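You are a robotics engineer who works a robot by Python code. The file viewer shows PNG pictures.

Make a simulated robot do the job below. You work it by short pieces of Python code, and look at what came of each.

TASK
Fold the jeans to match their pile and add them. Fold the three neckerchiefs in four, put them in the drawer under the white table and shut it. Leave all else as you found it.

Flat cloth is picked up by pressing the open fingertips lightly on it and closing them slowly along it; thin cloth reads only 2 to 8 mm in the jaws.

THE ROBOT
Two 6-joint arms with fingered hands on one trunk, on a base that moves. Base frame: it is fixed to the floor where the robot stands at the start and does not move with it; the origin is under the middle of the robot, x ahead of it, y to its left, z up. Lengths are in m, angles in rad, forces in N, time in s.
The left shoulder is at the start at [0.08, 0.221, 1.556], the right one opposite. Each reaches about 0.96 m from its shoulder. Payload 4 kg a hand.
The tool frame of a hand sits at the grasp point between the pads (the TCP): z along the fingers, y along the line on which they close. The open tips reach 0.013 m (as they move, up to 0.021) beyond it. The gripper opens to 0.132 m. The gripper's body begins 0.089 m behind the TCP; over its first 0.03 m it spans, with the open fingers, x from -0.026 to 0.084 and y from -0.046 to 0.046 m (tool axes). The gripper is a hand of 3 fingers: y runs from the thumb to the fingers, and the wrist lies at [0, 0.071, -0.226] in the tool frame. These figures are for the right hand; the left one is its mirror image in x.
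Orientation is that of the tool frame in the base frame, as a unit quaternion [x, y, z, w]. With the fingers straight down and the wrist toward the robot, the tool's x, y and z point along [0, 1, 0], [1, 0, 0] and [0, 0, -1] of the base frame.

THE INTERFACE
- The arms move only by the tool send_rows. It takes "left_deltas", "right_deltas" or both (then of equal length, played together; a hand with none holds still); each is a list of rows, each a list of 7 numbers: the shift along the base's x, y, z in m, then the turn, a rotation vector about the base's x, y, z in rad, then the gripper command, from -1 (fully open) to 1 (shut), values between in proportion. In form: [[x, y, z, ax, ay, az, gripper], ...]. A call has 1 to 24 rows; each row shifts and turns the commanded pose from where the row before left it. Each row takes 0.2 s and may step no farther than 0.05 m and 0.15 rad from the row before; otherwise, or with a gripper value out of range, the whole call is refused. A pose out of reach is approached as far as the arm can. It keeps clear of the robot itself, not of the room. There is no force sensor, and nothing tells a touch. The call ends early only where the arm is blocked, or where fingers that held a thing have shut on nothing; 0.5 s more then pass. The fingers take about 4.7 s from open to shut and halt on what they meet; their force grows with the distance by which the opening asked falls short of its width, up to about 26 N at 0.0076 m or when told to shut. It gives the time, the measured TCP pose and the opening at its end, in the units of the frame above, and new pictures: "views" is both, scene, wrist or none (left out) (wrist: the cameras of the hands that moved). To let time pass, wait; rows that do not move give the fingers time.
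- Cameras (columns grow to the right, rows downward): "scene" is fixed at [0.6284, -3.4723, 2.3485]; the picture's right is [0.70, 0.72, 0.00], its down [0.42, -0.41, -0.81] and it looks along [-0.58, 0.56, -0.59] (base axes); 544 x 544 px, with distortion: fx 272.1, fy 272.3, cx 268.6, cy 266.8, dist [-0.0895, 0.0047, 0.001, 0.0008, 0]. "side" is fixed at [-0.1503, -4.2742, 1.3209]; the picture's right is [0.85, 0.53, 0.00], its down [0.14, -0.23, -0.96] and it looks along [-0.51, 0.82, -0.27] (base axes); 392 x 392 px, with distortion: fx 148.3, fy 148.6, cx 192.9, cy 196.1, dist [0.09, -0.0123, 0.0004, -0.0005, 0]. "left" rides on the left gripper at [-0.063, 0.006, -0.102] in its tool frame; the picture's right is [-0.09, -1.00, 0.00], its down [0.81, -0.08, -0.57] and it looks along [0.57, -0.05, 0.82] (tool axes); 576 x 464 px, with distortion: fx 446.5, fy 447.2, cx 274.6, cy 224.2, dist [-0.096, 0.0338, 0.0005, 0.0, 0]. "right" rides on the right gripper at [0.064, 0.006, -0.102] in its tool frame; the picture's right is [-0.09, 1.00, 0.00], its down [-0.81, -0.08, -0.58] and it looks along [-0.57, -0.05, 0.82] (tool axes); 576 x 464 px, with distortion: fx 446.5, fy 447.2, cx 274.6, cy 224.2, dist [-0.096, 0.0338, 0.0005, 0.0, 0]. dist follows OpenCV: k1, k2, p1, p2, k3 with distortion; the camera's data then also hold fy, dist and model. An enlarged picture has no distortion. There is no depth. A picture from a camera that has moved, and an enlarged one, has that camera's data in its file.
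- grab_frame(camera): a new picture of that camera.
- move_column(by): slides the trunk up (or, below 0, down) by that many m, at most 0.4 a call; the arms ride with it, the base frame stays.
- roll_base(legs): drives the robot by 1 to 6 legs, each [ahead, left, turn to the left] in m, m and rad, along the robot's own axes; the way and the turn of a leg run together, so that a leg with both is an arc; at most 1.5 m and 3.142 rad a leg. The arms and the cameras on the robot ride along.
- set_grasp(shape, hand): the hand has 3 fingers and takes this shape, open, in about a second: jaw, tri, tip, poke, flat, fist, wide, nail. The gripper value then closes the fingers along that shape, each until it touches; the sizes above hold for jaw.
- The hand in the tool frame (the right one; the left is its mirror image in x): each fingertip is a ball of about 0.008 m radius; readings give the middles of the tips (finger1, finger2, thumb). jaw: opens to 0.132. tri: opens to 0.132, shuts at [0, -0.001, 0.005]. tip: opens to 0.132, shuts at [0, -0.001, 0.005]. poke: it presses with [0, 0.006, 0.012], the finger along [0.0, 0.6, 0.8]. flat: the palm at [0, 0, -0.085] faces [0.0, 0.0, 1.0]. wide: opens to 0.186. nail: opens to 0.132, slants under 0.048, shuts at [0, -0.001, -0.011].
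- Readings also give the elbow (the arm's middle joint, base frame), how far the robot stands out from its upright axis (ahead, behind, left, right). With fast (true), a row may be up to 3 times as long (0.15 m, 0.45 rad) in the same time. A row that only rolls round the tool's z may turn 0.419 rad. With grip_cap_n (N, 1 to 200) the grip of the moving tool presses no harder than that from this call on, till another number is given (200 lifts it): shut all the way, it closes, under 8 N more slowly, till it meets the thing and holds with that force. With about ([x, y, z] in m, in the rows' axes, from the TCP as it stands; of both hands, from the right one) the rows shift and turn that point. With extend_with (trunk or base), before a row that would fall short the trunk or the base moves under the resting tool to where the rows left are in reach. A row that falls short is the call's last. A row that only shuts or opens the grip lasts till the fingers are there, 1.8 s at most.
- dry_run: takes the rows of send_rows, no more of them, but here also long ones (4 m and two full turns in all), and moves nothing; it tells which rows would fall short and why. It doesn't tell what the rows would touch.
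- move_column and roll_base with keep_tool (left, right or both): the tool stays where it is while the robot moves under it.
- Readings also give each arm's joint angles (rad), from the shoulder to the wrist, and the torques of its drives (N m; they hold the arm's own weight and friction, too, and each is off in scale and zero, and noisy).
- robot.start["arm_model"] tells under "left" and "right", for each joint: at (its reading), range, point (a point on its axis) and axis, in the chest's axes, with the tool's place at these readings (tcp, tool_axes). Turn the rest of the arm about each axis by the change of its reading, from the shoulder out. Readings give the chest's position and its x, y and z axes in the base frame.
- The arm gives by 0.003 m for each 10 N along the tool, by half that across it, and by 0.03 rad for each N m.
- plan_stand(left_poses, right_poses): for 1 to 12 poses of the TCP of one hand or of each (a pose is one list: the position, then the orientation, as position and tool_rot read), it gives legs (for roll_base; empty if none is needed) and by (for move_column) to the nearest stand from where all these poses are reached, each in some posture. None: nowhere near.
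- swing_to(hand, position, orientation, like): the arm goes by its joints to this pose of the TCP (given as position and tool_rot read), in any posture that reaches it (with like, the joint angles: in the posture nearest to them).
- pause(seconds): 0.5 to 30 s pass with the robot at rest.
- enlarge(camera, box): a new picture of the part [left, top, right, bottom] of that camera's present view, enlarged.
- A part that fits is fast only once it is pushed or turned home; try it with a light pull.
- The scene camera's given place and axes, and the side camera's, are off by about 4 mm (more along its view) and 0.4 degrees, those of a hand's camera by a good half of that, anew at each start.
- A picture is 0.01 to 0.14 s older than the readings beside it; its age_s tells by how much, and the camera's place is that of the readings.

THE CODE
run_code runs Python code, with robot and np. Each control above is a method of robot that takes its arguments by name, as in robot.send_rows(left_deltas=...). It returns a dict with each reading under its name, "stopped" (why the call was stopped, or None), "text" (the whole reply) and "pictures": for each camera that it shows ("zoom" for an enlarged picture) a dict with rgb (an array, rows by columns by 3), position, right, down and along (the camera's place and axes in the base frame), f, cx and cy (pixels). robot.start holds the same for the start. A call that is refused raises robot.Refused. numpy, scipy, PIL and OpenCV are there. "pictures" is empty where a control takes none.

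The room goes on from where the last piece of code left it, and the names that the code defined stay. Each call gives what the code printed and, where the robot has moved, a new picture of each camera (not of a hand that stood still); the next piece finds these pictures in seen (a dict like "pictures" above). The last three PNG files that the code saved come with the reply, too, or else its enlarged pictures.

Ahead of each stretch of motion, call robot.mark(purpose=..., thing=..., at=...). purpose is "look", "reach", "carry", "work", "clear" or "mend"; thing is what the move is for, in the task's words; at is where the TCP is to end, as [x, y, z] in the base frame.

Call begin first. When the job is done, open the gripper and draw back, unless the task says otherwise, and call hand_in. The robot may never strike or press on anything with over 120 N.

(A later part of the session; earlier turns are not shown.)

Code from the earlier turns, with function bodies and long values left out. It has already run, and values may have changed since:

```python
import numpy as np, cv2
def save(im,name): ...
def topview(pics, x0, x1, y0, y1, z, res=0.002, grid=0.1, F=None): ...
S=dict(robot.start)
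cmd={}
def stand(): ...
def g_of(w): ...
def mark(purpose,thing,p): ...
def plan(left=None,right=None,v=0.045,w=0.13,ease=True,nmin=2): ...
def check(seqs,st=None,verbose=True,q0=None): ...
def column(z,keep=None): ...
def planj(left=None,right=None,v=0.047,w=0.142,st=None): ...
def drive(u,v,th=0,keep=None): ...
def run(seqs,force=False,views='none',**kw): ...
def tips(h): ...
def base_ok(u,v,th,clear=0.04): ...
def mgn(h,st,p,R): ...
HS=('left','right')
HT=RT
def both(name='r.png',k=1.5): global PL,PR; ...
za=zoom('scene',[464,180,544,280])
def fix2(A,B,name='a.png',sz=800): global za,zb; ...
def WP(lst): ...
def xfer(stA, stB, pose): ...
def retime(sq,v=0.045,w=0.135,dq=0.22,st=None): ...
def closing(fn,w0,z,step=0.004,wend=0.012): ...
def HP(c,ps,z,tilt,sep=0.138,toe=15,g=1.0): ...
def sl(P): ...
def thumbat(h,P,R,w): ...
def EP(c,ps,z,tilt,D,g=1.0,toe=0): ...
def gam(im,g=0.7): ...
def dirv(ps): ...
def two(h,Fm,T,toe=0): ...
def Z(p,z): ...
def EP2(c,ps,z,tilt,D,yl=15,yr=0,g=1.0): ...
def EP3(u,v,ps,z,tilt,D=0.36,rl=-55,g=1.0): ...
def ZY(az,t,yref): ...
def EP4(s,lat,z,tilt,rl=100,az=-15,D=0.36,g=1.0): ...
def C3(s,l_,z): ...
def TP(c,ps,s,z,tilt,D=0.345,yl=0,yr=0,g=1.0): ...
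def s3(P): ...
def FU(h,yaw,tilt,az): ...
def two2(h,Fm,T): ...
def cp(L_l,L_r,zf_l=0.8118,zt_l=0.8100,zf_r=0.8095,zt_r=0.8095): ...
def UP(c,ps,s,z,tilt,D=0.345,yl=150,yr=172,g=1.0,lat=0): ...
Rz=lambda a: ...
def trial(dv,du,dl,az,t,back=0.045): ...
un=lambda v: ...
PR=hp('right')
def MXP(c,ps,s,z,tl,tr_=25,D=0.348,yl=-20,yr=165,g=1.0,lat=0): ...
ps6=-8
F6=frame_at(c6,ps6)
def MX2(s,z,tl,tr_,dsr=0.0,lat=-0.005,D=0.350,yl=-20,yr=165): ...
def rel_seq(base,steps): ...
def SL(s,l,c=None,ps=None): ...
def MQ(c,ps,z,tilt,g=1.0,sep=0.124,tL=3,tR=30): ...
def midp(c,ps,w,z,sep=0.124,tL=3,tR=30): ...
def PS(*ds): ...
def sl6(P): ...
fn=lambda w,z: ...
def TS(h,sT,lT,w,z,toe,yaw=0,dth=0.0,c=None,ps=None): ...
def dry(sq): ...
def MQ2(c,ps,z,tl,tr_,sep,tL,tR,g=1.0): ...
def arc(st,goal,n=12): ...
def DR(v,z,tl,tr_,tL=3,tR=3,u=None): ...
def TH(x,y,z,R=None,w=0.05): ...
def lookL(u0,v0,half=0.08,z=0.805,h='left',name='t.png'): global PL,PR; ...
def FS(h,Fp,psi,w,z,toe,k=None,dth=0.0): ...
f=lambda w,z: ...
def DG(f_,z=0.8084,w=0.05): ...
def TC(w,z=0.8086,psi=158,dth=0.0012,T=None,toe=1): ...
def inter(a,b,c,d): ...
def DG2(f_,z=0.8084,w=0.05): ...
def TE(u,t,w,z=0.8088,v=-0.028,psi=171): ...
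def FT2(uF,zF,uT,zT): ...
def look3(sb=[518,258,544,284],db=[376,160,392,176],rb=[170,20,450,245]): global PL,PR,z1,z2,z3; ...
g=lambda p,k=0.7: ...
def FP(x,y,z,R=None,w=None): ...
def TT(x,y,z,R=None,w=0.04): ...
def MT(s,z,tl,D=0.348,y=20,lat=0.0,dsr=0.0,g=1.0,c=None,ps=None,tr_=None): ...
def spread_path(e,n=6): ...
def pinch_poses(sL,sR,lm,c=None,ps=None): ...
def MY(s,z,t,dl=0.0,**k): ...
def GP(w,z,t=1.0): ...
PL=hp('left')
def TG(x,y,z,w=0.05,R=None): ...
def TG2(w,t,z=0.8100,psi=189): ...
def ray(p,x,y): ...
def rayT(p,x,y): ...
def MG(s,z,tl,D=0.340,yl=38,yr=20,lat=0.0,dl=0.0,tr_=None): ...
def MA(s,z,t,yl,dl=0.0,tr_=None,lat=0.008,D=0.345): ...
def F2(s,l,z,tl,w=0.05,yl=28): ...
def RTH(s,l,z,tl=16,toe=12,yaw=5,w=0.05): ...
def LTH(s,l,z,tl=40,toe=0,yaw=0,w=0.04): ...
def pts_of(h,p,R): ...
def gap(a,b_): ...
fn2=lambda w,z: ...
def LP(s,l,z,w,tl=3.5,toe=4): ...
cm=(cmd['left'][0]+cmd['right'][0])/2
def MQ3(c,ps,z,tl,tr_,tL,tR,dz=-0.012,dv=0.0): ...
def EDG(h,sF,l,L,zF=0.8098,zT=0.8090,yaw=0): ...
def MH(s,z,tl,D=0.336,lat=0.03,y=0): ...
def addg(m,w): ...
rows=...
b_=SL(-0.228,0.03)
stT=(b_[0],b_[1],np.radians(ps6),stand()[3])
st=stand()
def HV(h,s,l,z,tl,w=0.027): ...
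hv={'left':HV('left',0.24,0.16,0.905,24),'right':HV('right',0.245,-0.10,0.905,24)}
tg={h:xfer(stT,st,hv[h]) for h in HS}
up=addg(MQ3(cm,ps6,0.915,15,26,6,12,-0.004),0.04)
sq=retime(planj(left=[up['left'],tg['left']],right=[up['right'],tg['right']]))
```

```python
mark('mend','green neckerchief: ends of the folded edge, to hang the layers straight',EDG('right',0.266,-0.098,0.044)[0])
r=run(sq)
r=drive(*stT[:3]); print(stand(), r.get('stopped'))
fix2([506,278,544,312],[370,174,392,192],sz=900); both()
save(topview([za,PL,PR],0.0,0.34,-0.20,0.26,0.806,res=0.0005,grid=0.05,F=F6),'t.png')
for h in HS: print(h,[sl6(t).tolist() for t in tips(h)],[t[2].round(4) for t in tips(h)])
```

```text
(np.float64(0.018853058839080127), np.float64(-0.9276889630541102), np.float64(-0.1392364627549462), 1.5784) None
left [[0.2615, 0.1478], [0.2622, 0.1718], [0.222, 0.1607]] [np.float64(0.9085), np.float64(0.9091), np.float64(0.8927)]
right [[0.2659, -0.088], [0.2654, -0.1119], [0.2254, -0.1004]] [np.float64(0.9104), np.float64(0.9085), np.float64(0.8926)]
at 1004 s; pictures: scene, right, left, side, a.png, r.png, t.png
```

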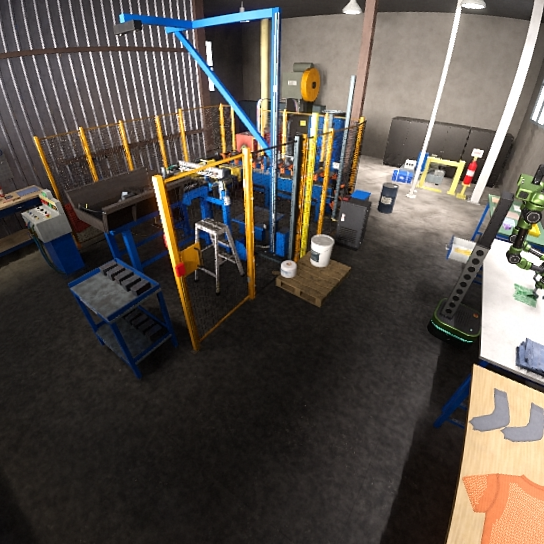

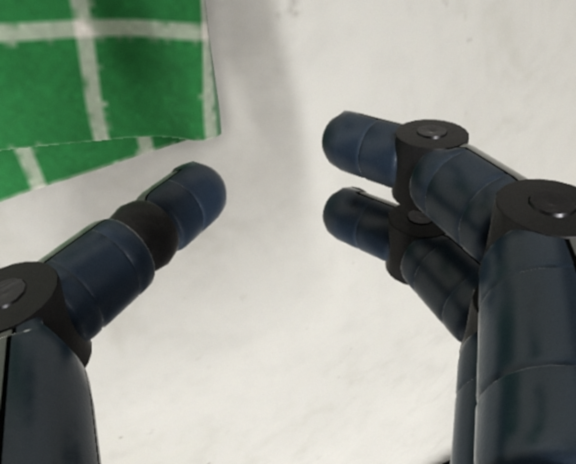

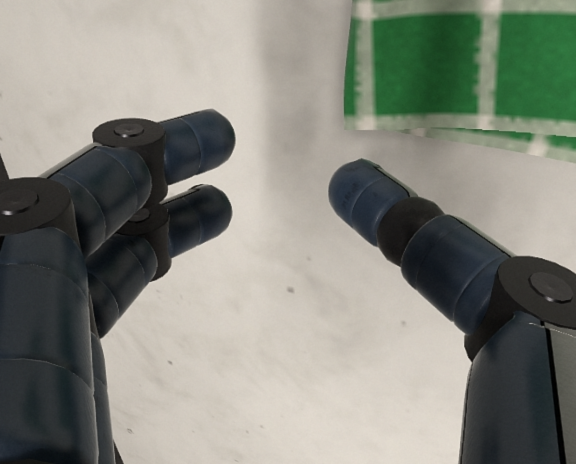

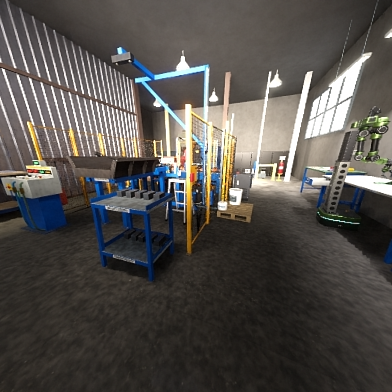

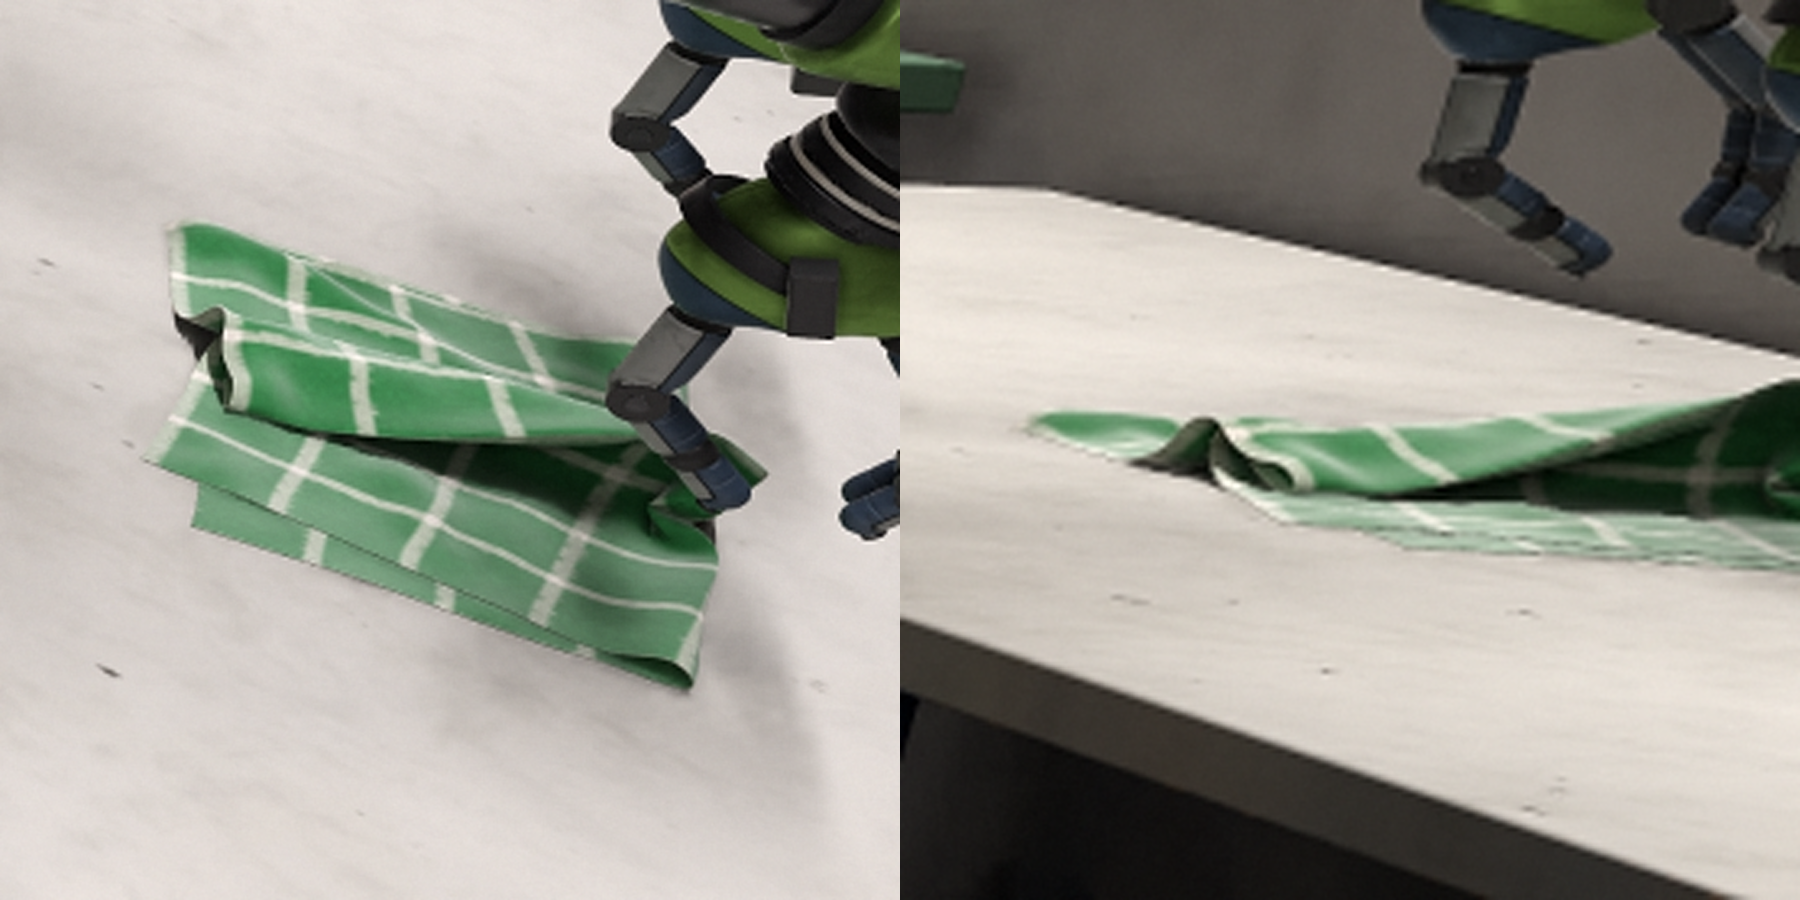

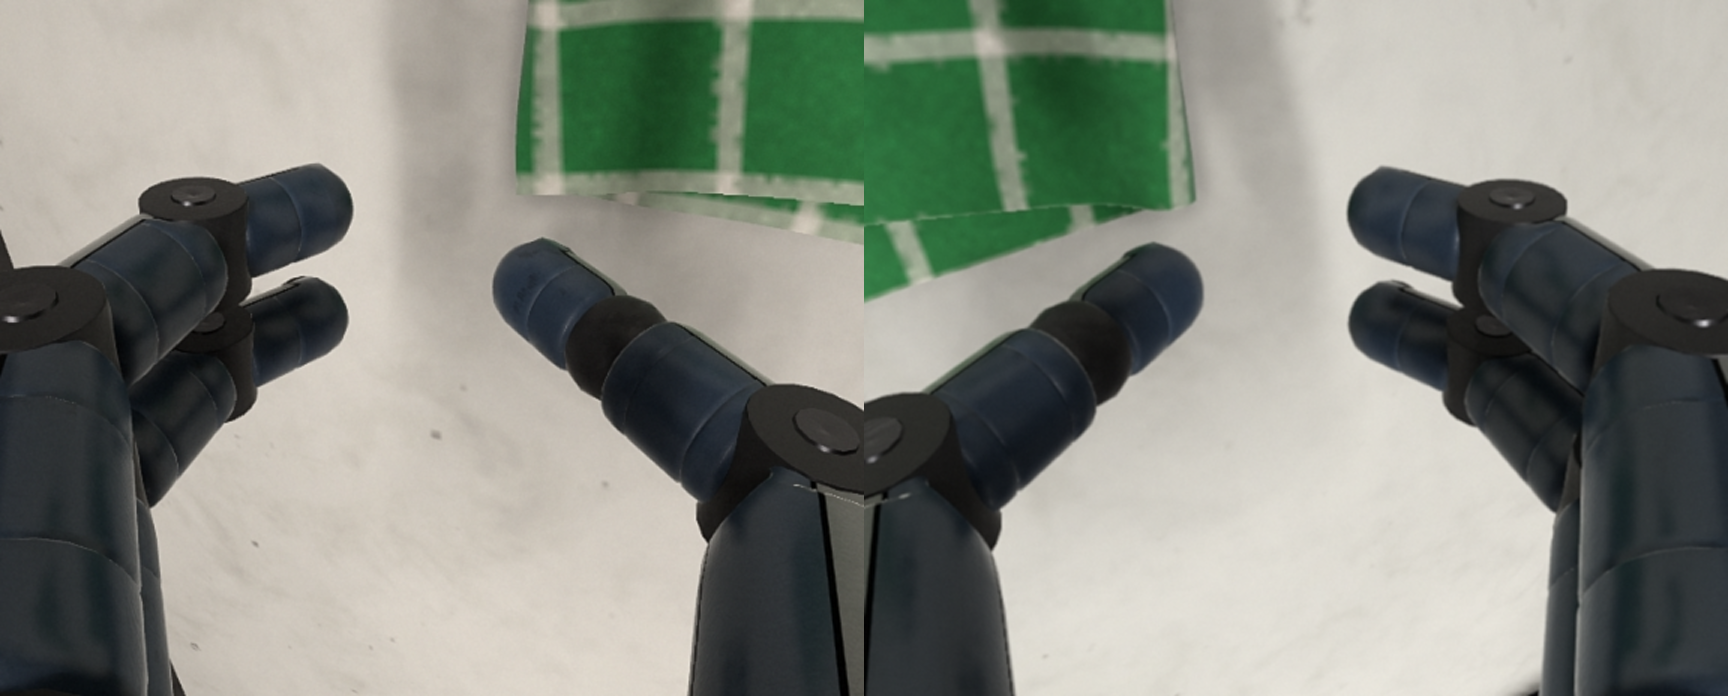

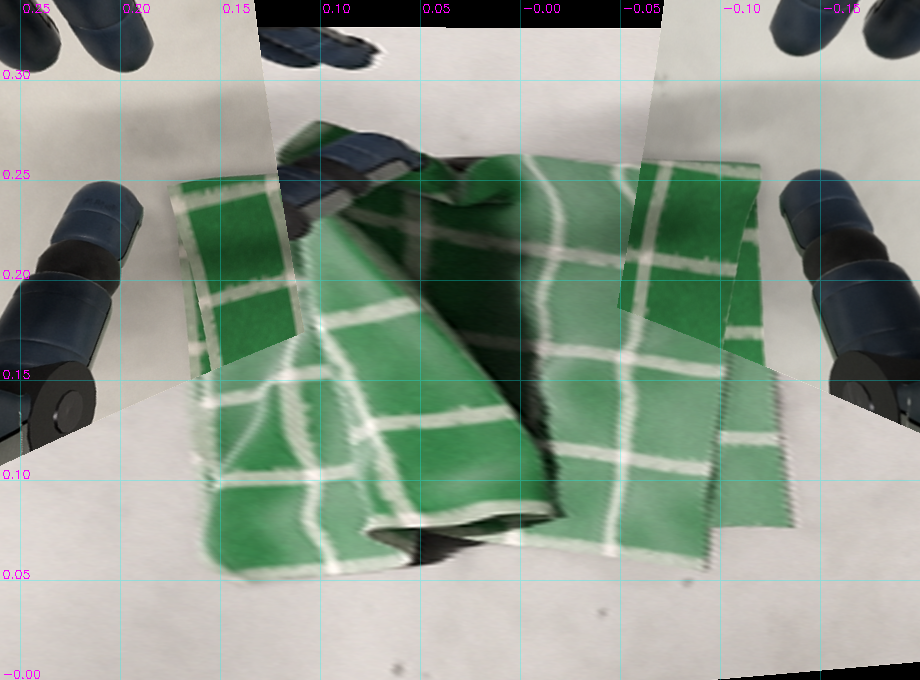

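```python
def EE(L,zF=0.8098,zT=0.8090,ds=0.0): return {'left':EDG('left',0.2575+ds,0.148,L,zF,zT),'right':EDG('right',0.2665+ds,-0.094,L,zF,zT)}
sq=plan(**WP([EE(0.044,0.856,0.848),EE(0.044,0.826,0.824)]),v=[0.03,0.015]); check(sq); print(dry(sq))
r=run(sq,grip_cap_n=15)
fix2([512,282,544,312],[376,176,392,192],sz=900); both()
save(topview([za,PL,PR],0.16,0.30,-0.16,0.22,0.809,res=0.0003,grid=0.02,F=F6),'t.png')
for h in HS: print(h,[sl6(t).tolist() for t in tips(h)],[t[2].round(4) for t in tips(h)])
```

```text
check left rows 5 margin 0.22 at row 1 joint 4 wrist 1.76 elbow z 1.20 dq 0.18 q_end [-0.24  0.32  0.83  0.14 -1.76  0.22]
check right rows 5 margin 0.22 at row 1 joint 4 wrist 1.75 elbow z 1.21 dq 0.19 q_end [-0.21  0.34  0.79  0.13 -1.75  0.19]
[]
left [[0.2574, 0.1357], [0.2583, 0.1597], [0.2147, 0.1474]] [np.float64(0.8247), np.float64(0.8249), np.float64(0.8238)]
right [[0.2679, -0.0811], [0.2674, -0.1059], [0.2238, -0.0936]] [np.float64(0.8264), np.float64(0.8258), np.float64(0.8237)]
at 1006 s; pictures: scene, right, left, side, a.png, r.png, t.png
```

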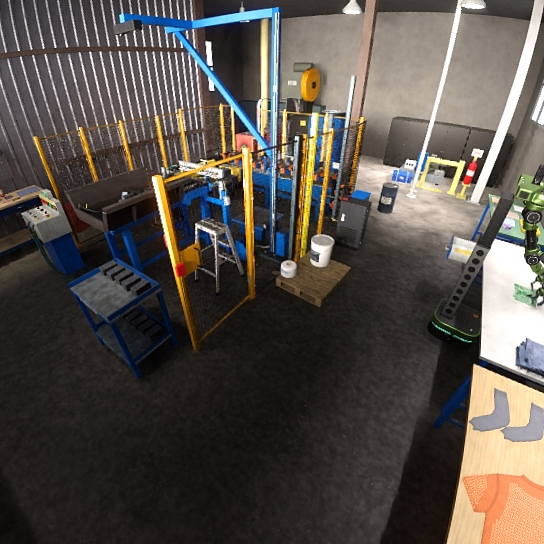

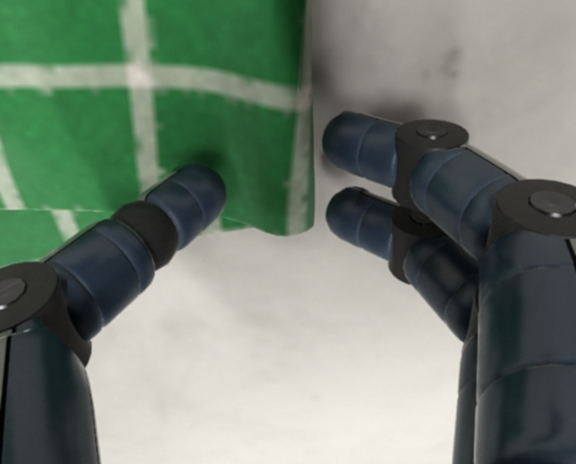

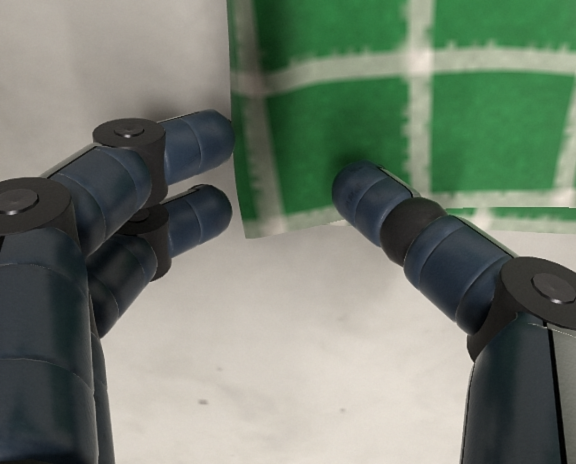

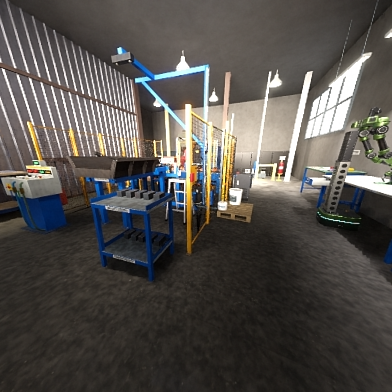

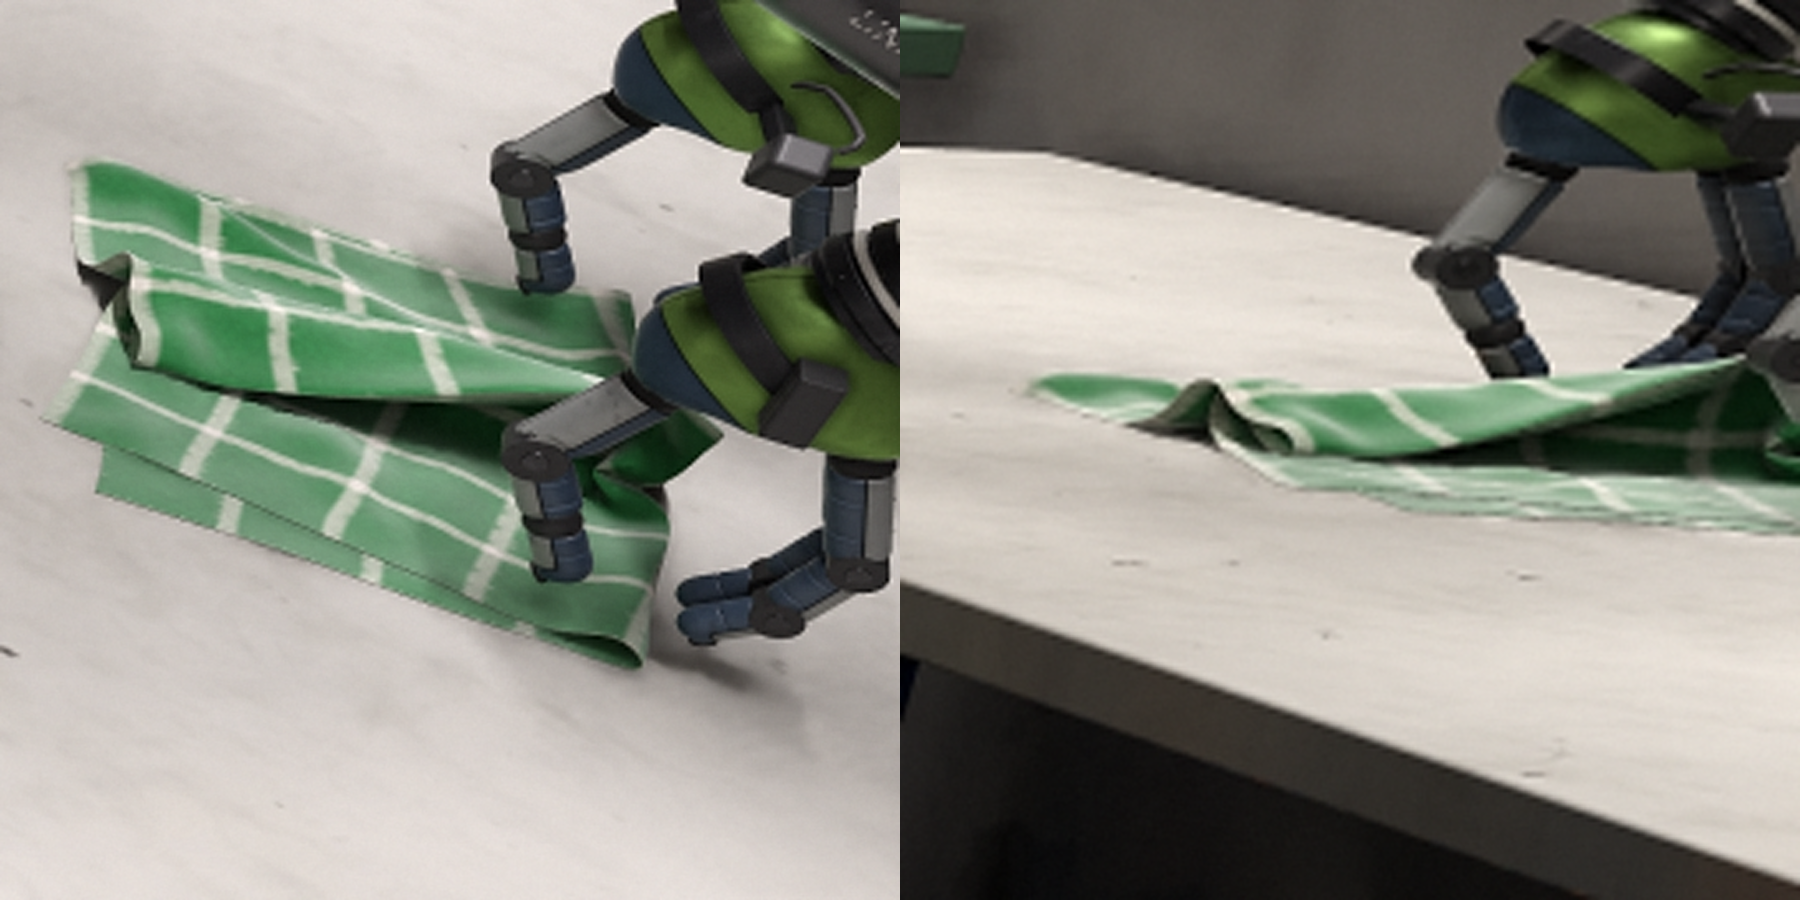

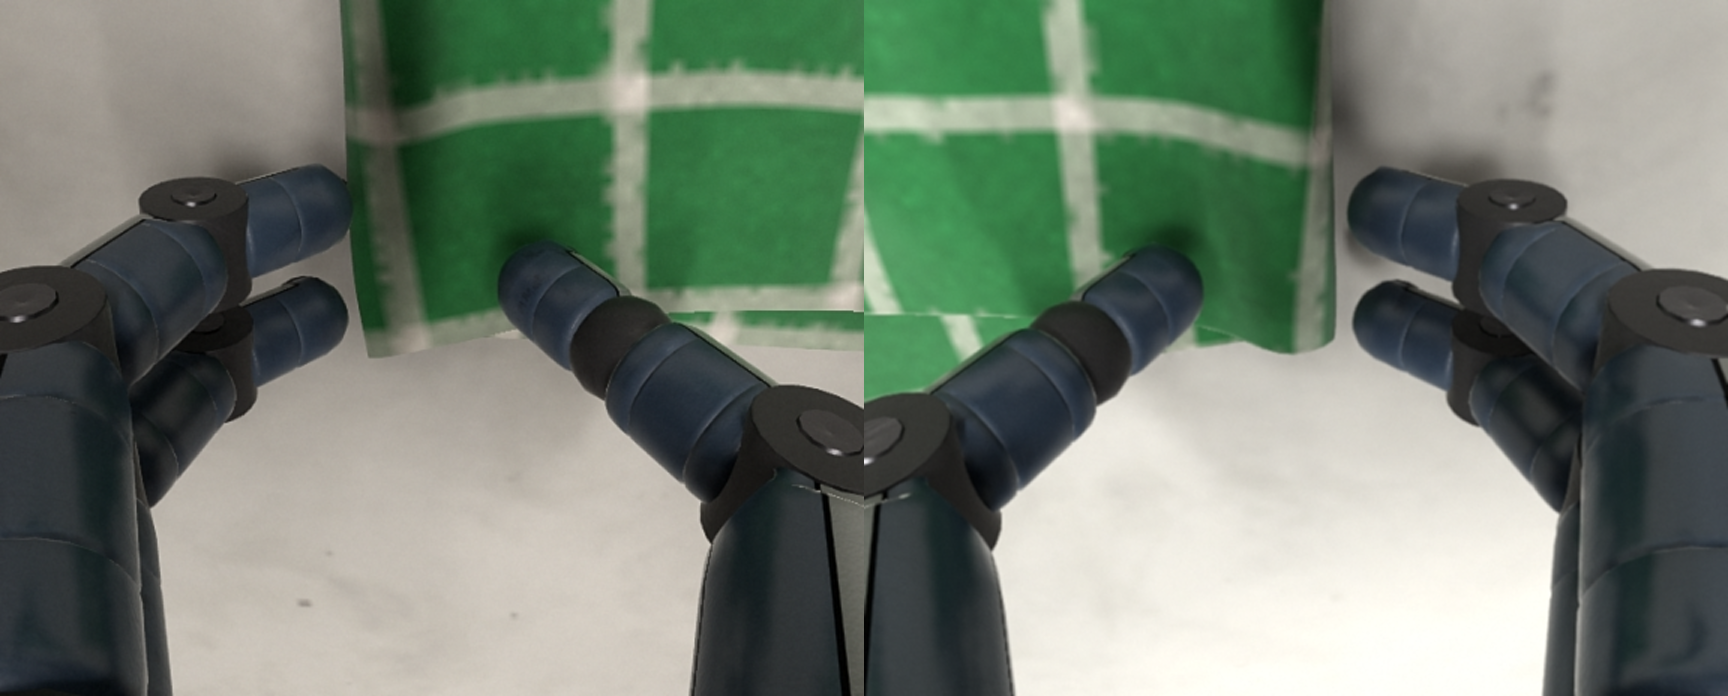

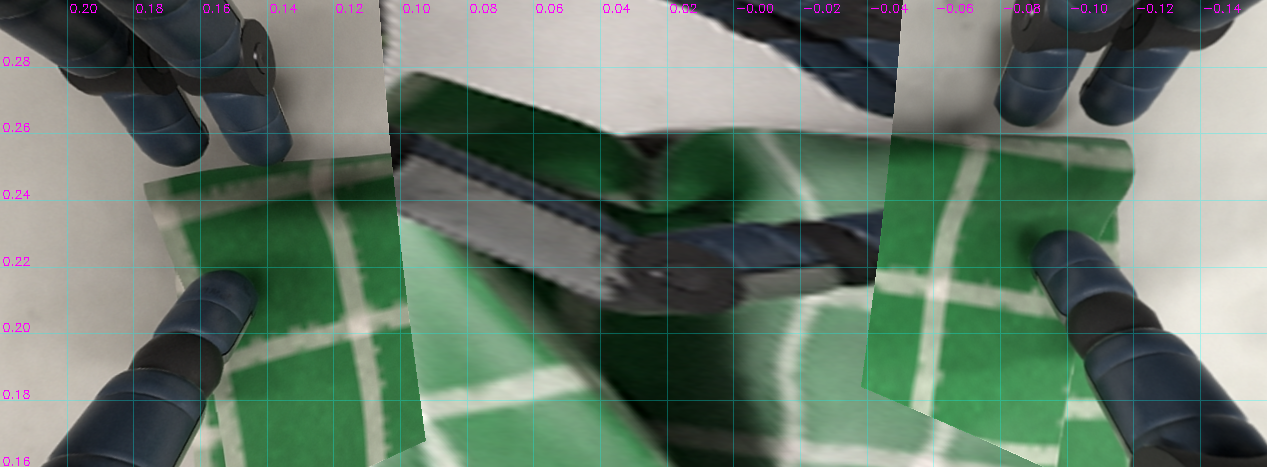

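```python
def EE(L,zF=0.8098,zT=0.8090): return {'left':EDG('left',0.2600,0.1495,L,zF,zT,yaw=7),'right':EDG('right',0.2675,-0.094,L,zF,zT)}
rows=[EE(0.048,0.8185,0.819),EE(0.048,0.8125,0.815),EE(0.048,0.8100,0.8135),EE(0.044,0.8098,0.8132),EE(0.040,0.8098,0.8128),EE(0.040,0.8098,0.8105),EE(0.036,0.8098,0.8092),EE(0.032),EE(0.028),EE(0.025)]
sq=WP(rows); check(sq)
r=run(sq,grip_cap_n=15)
fix2([522,290,544,312],[380,178,392,190],sz=900); both()
for h in HS: print(h,S[h+'_grip_width'],[sl6(t).tolist() for t in tips(h)],[t[2].round(4) for t in tips(h)])
```

```text
check left rows 10 margin -0.14 at row 3 joint 2 wrist 1.55 elbow z 1.25 dq 0.32 q_end [-0.22  0.4   0.64  0.2  -1.64  0.29]
check right rows 10 margin -1.00 at row 2 joint 2 wrist 1.61 elbow z 1.25 dq 0.24 q_end [-0.21  0.44  0.58  0.12 -1.63  0.17]
check left rows 10 margin -0.14 at row 3 joint 2 wrist 1.55 elbow z 1.25 dq 0.32 q_end [-0.22  0.4   0.64  0.2  -1.64  0.29]
check right rows 10 margin -1.00 at row 2 joint 2 wrist 1.61 elbow z 1.25 dq 0.24 q_end [-0.21  0.44  0.58  0.12 -1.63  0.17]
Traceback (most recent call last):
  File "code473", line 4, in <module>
    r=run(sq,grip_cap_n=15)
  File "code30", line 10, in run
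    check(seqs); raise RuntimeError('path outside limits')
                 ^^^^^^^^^^^^^^^^^^^^^^^^^^^^^^^^^^^^^^^^^
RuntimeError: path outside limits
at 1006 s; pictures: none, as the robot has not moved
```

```python
st=stand()
for zc in (1.568,1.564,1.56):
    s2=st[:3]+(zc,); print(zc,[[round(float(mgn(h,s2,*m[h][:2])[0]),2) for h in HS] for m in rows[1:7]+rows[-1:]])
m=EE(0.048,0.8255,0.8275); print([round(float(mgn(h,st,*m[h][:2])[0]),2) for h in HS])
```

```text
1.568 [[0.26, 0.19], [0.18, 0.08], [0.14, 0.02], [0.13, -0.0], [0.28, 0.24], [0.29, 0.29], [0.31, 0.31]]
1.564 [[0.23, 0.24], [0.23, 0.14], [0.2, 0.1], [0.19, 0.09], [0.26, 0.26], [0.27, 0.27], [0.29, 0.29]]
1.56 [[0.21, 0.22], [0.23, 0.2], [0.24, 0.16], [0.23, 0.15], [0.24, 0.24], [0.25, 0.25], [0.27, 0.27]]
[0.24, 0.25]
at 1006 s; pictures: none, as the robot has not moved
```

```python
m=EE(0.048,0.8270,0.8295)
r=run(WP([m,m]),grip_cap_n=15)
r=column(1.564); print(stand(),[[t[2].round(4) for t in tips(h)] for h in HS])
rows=[EE(0.048,0.8102,0.8135),EE(0.044,0.8098,0.8130),EE(0.040,0.8098,0.8124),EE(0.040,0.8098,0.8102),EE(0.036,0.8098,0.8092),EE(0.032),EE(0.028),EE(0.025)]
sq=WP(rows); check(sq)
r=run(sq,grip_cap_n=15)
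fix2([522,290,544,312],[380,178,392,190],sz=900); both()
for h in HS: print(h,S[h+'_grip_width'],[sl6(t).tolist() for t in tips(h)],[t[2].round(4) for t in tips(h)])
```

```text
Traceback (most recent call last):
  File "code475", line 2, in <module>
    r=run(WP([m,m]),grip_cap_n=15)
  File "code30", line 18, in run
    r=upd(robot.send_rows(**args,views=views if b==n else 'none',**kw))
          ~~~~~~~~~~~~~~~^^^^^^^^^^^^^^^^^^^^^^^^^^^^^^^^^^^^^^^^^^^^^
Refused: row 1 steps farther than a row can; nothing moved
at 1006 s; pictures: scene, side
```

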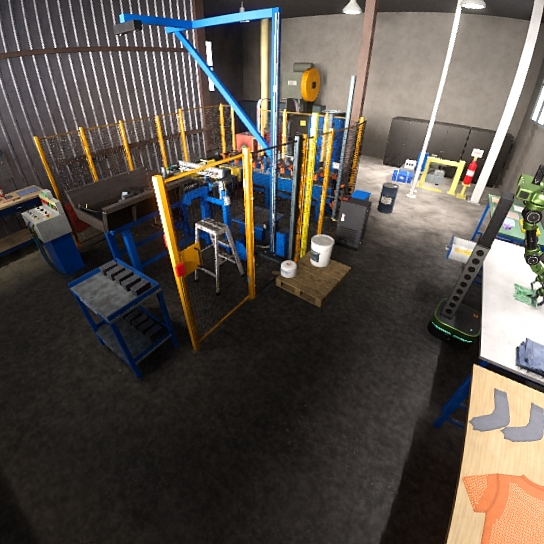

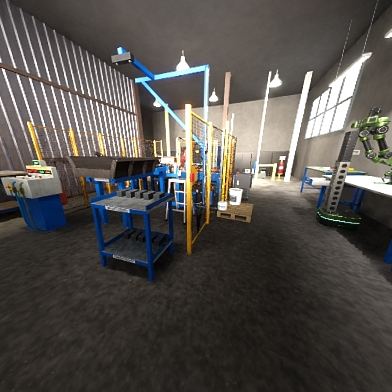

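```python
m=EE(0.048,0.8270,0.8295)
r=run(plan(**WP([m]),v=0.01,w=0.09),grip_cap_n=15)
r=column(1.564); print(stand(),[[t[2].round(4) for t in tips(h)] for h in HS])
rows=[EE(0.048,0.8102,0.8135),EE(0.044,0.8098,0.8130),EE(0.040,0.8098,0.8124),EE(0.040,0.8098,0.8102),EE(0.036,0.8098,0.8092),EE(0.032),EE(0.028),EE(0.025)]
sq=WP(rows); check(sq)
r=run(sq,grip_cap_n=15)
fix2([522,290,544,312],[380,178,392,190],sz=900); both()
for h in HS: print(h,S[h+'_grip_width'],[sl6(t).tolist() for t in tips(h)],[t[2].round(4) for t in tips(h)])
```

```text
(np.float64(0.01899101705611753), np.float64(-0.9275129871172556), np.float64(-0.1392364627549462), 1.5646) [[np.float64(0.8113), np.float64(0.8109), np.float64(0.815)], [np.float64(0.8121), np.float64(0.812), np.float64(0.8143)]]
check left rows 8 margin 0.20 at row 1 joint 2 wrist 1.72 elbow z 1.23 dq 0.14 q_end [-0.22  0.36  0.76  0.2  -1.72  0.31]
check right rows 8 margin 0.11 at row 1 joint 2 wrist 1.72 elbow z 1.23 dq 0.17 q_end [-0.21  0.39  0.71  0.12 -1.72  0.18]
left 0.0082 [[0.2548, 0.1359], [0.2537, 0.1598], [0.2417, 0.1469]] [np.float64(0.8125), np.float64(0.8122), np.float64(0.814)]
right 0.0125 [[0.2637, -0.082], [0.2646, -0.1064], [0.2491, -0.0937]] [np.float64(0.8118), np.float64(0.812), np.float64(0.8137)]
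at 1011 s; pictures: scene, right, left, side, a.png, r.png
```

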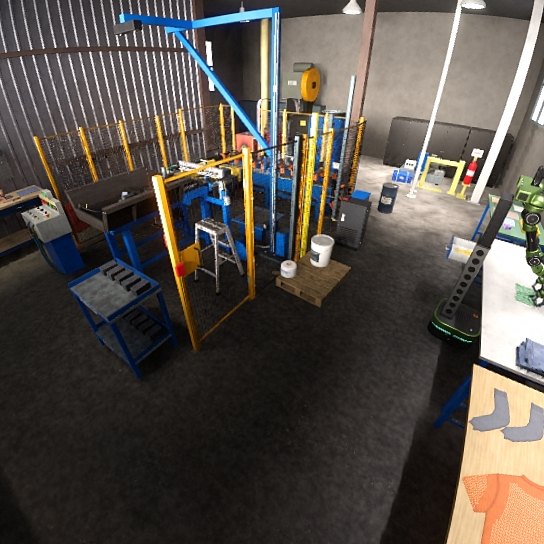

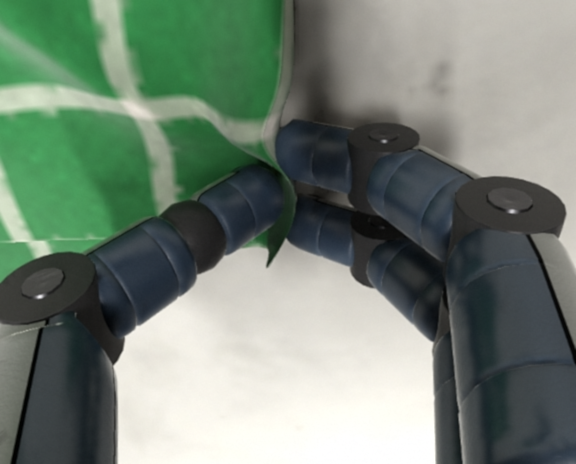

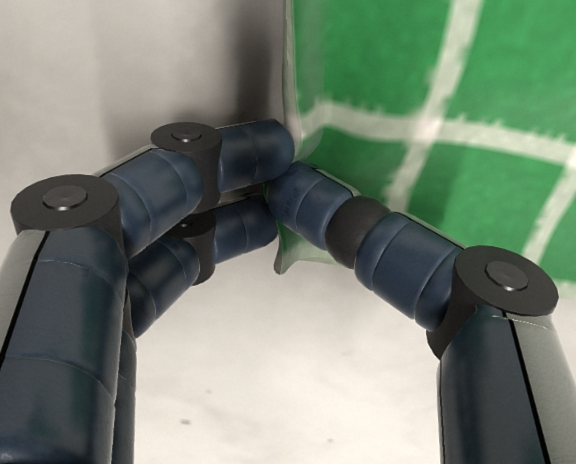

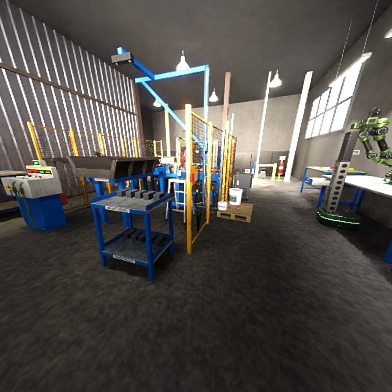

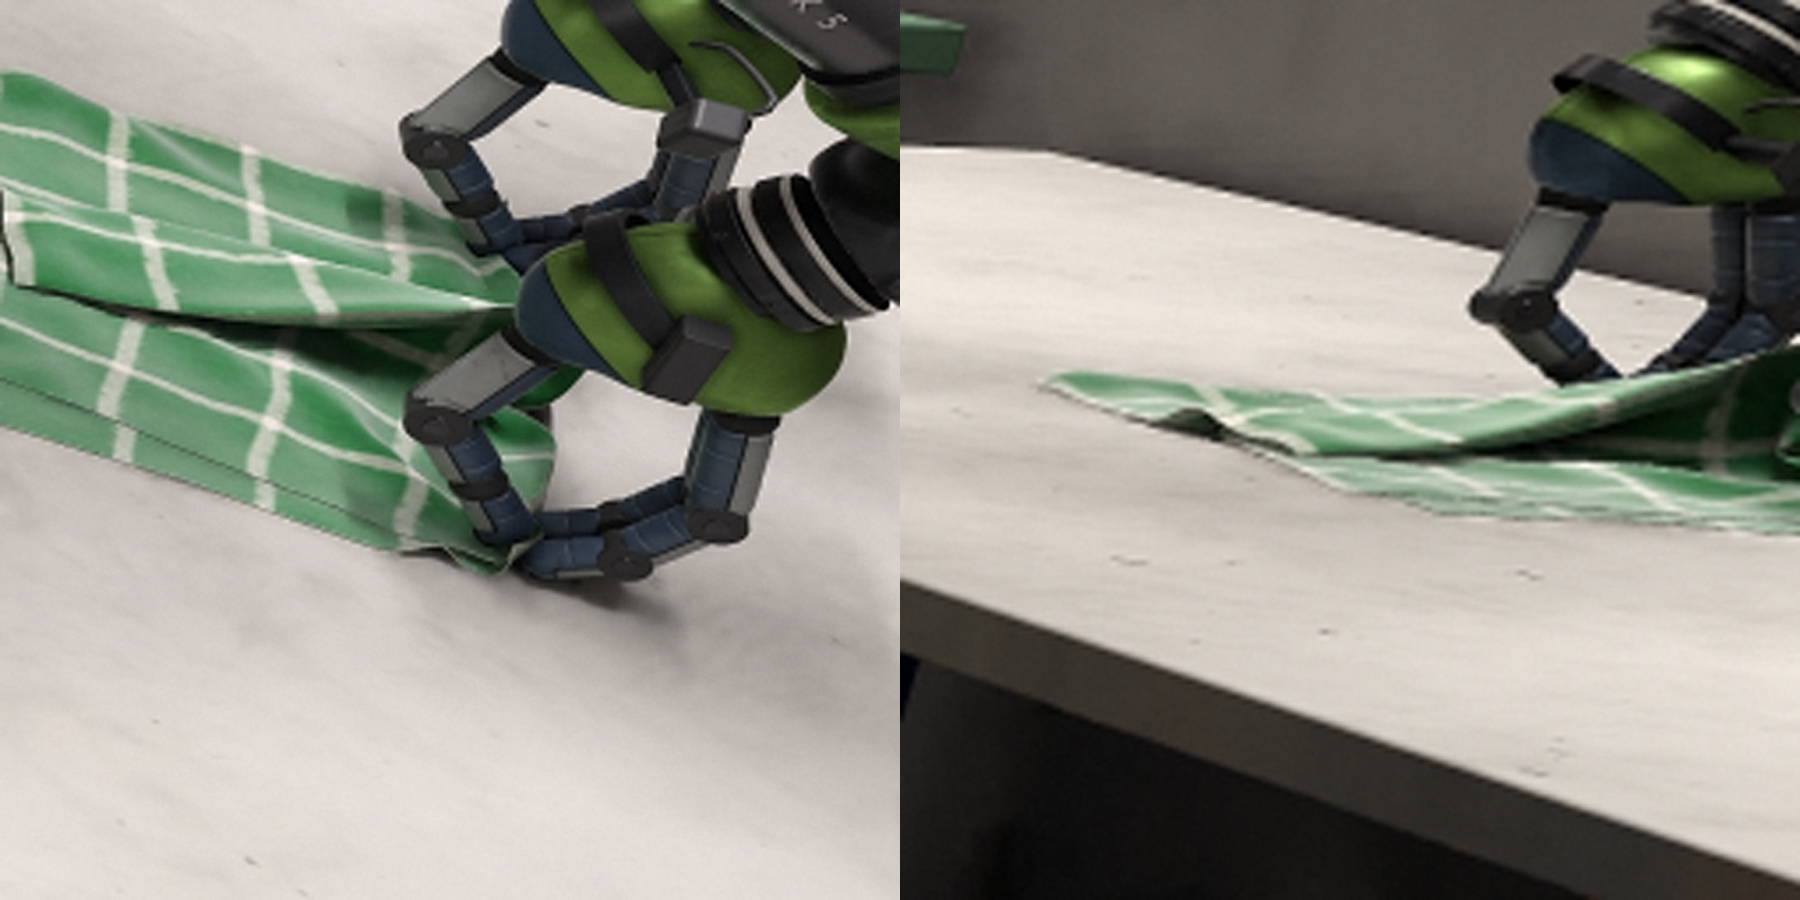

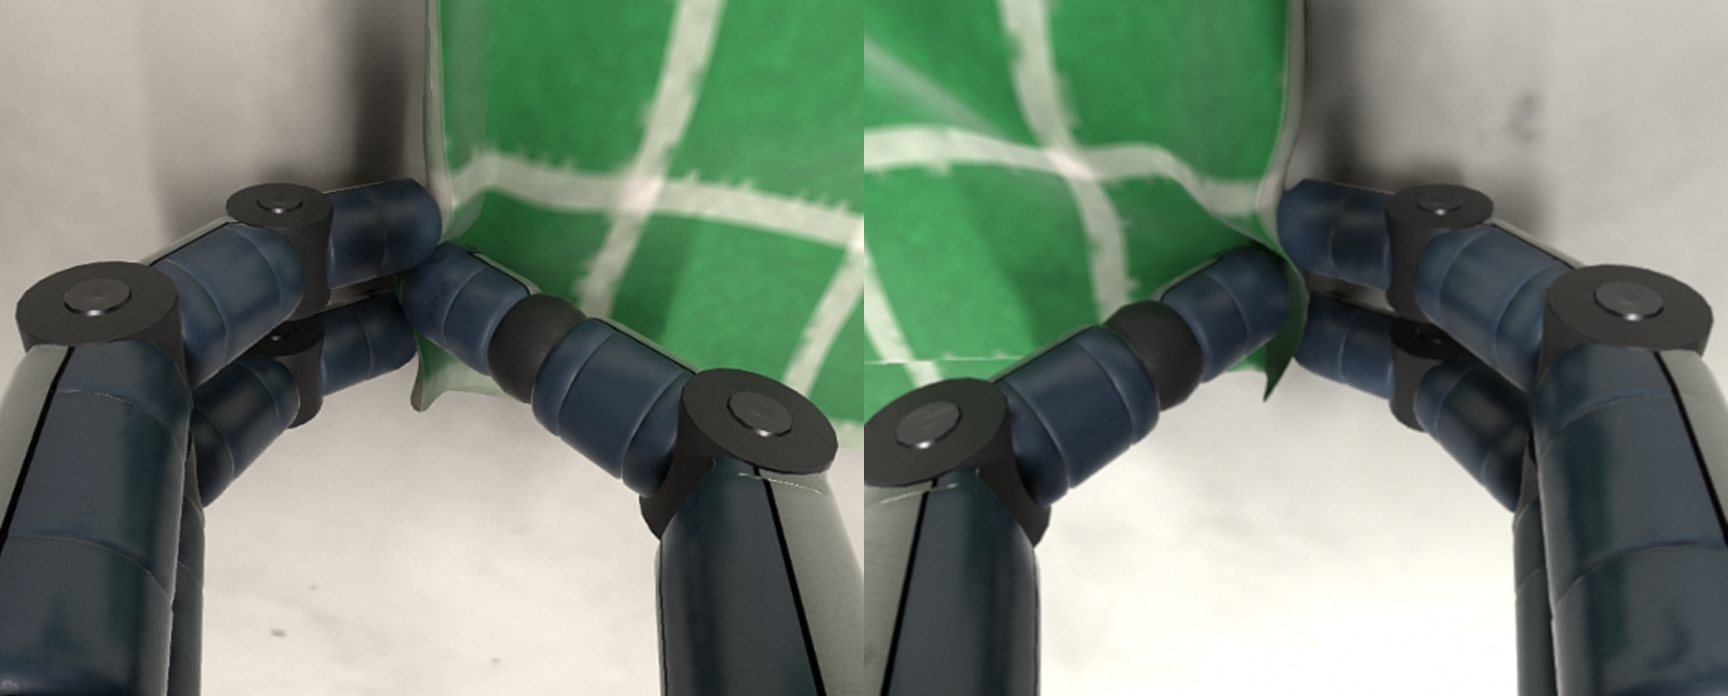

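```python
b={h:(cmd[h][0].copy()+[0,0,0.0003],cmd[h][1],1.0) for h in HS}
r=run(WP([b,b]),grip_cap_n=18)
print([S[h+'_grip_width'] for h in HS],[sl6(cmd[h][0]) for h in HS])
def MH(s,z,tl,D=0.336,lat=0.028,y=0,dl=0.0): return MG(s,z,tl,D=D,yl=-y,yr=-y,lat=lat,dl=dl)
sq=plan(**WP([MH(0.252,0.822,4,D=0.252,y=2,dl=-0.005),MH(0.252,0.838,9,D=0.290,dl=-0.002),MH(0.252,0.855,14,D=0.322)]),v=0.012); check(sq)
mark('mend','green neckerchief: hang it by its folded edge',MH(0.25,1.02,55)['right'][0])
r=run(sq,grip_cap_n=18)
print([S[h+'_grip_width'] for h in HS])
fix2([512,280,544,312],[376,174,392,190],sz=900); both()
```

```text
[0.0032, 0.0064] [array([0.2473, 0.1479]), array([ 0.2547, -0.094 ])]
check left rows 6 margin 0.20 at row 4 joint 4 wrist 1.75 elbow z 1.20 dq 0.10 q_end [-0.15  0.14  1.22  0.07 -1.81  0.15]
check right rows 6 margin 0.19 at row 4 joint 4 wrist 1.75 elbow z 1.20 dq 0.12 q_end [-0.13  0.14  1.22  0.06 -1.81  0.14]
[0.0032, 0.0056]
at 1014 s; pictures: scene, right, left, side, a.png, r.png
```

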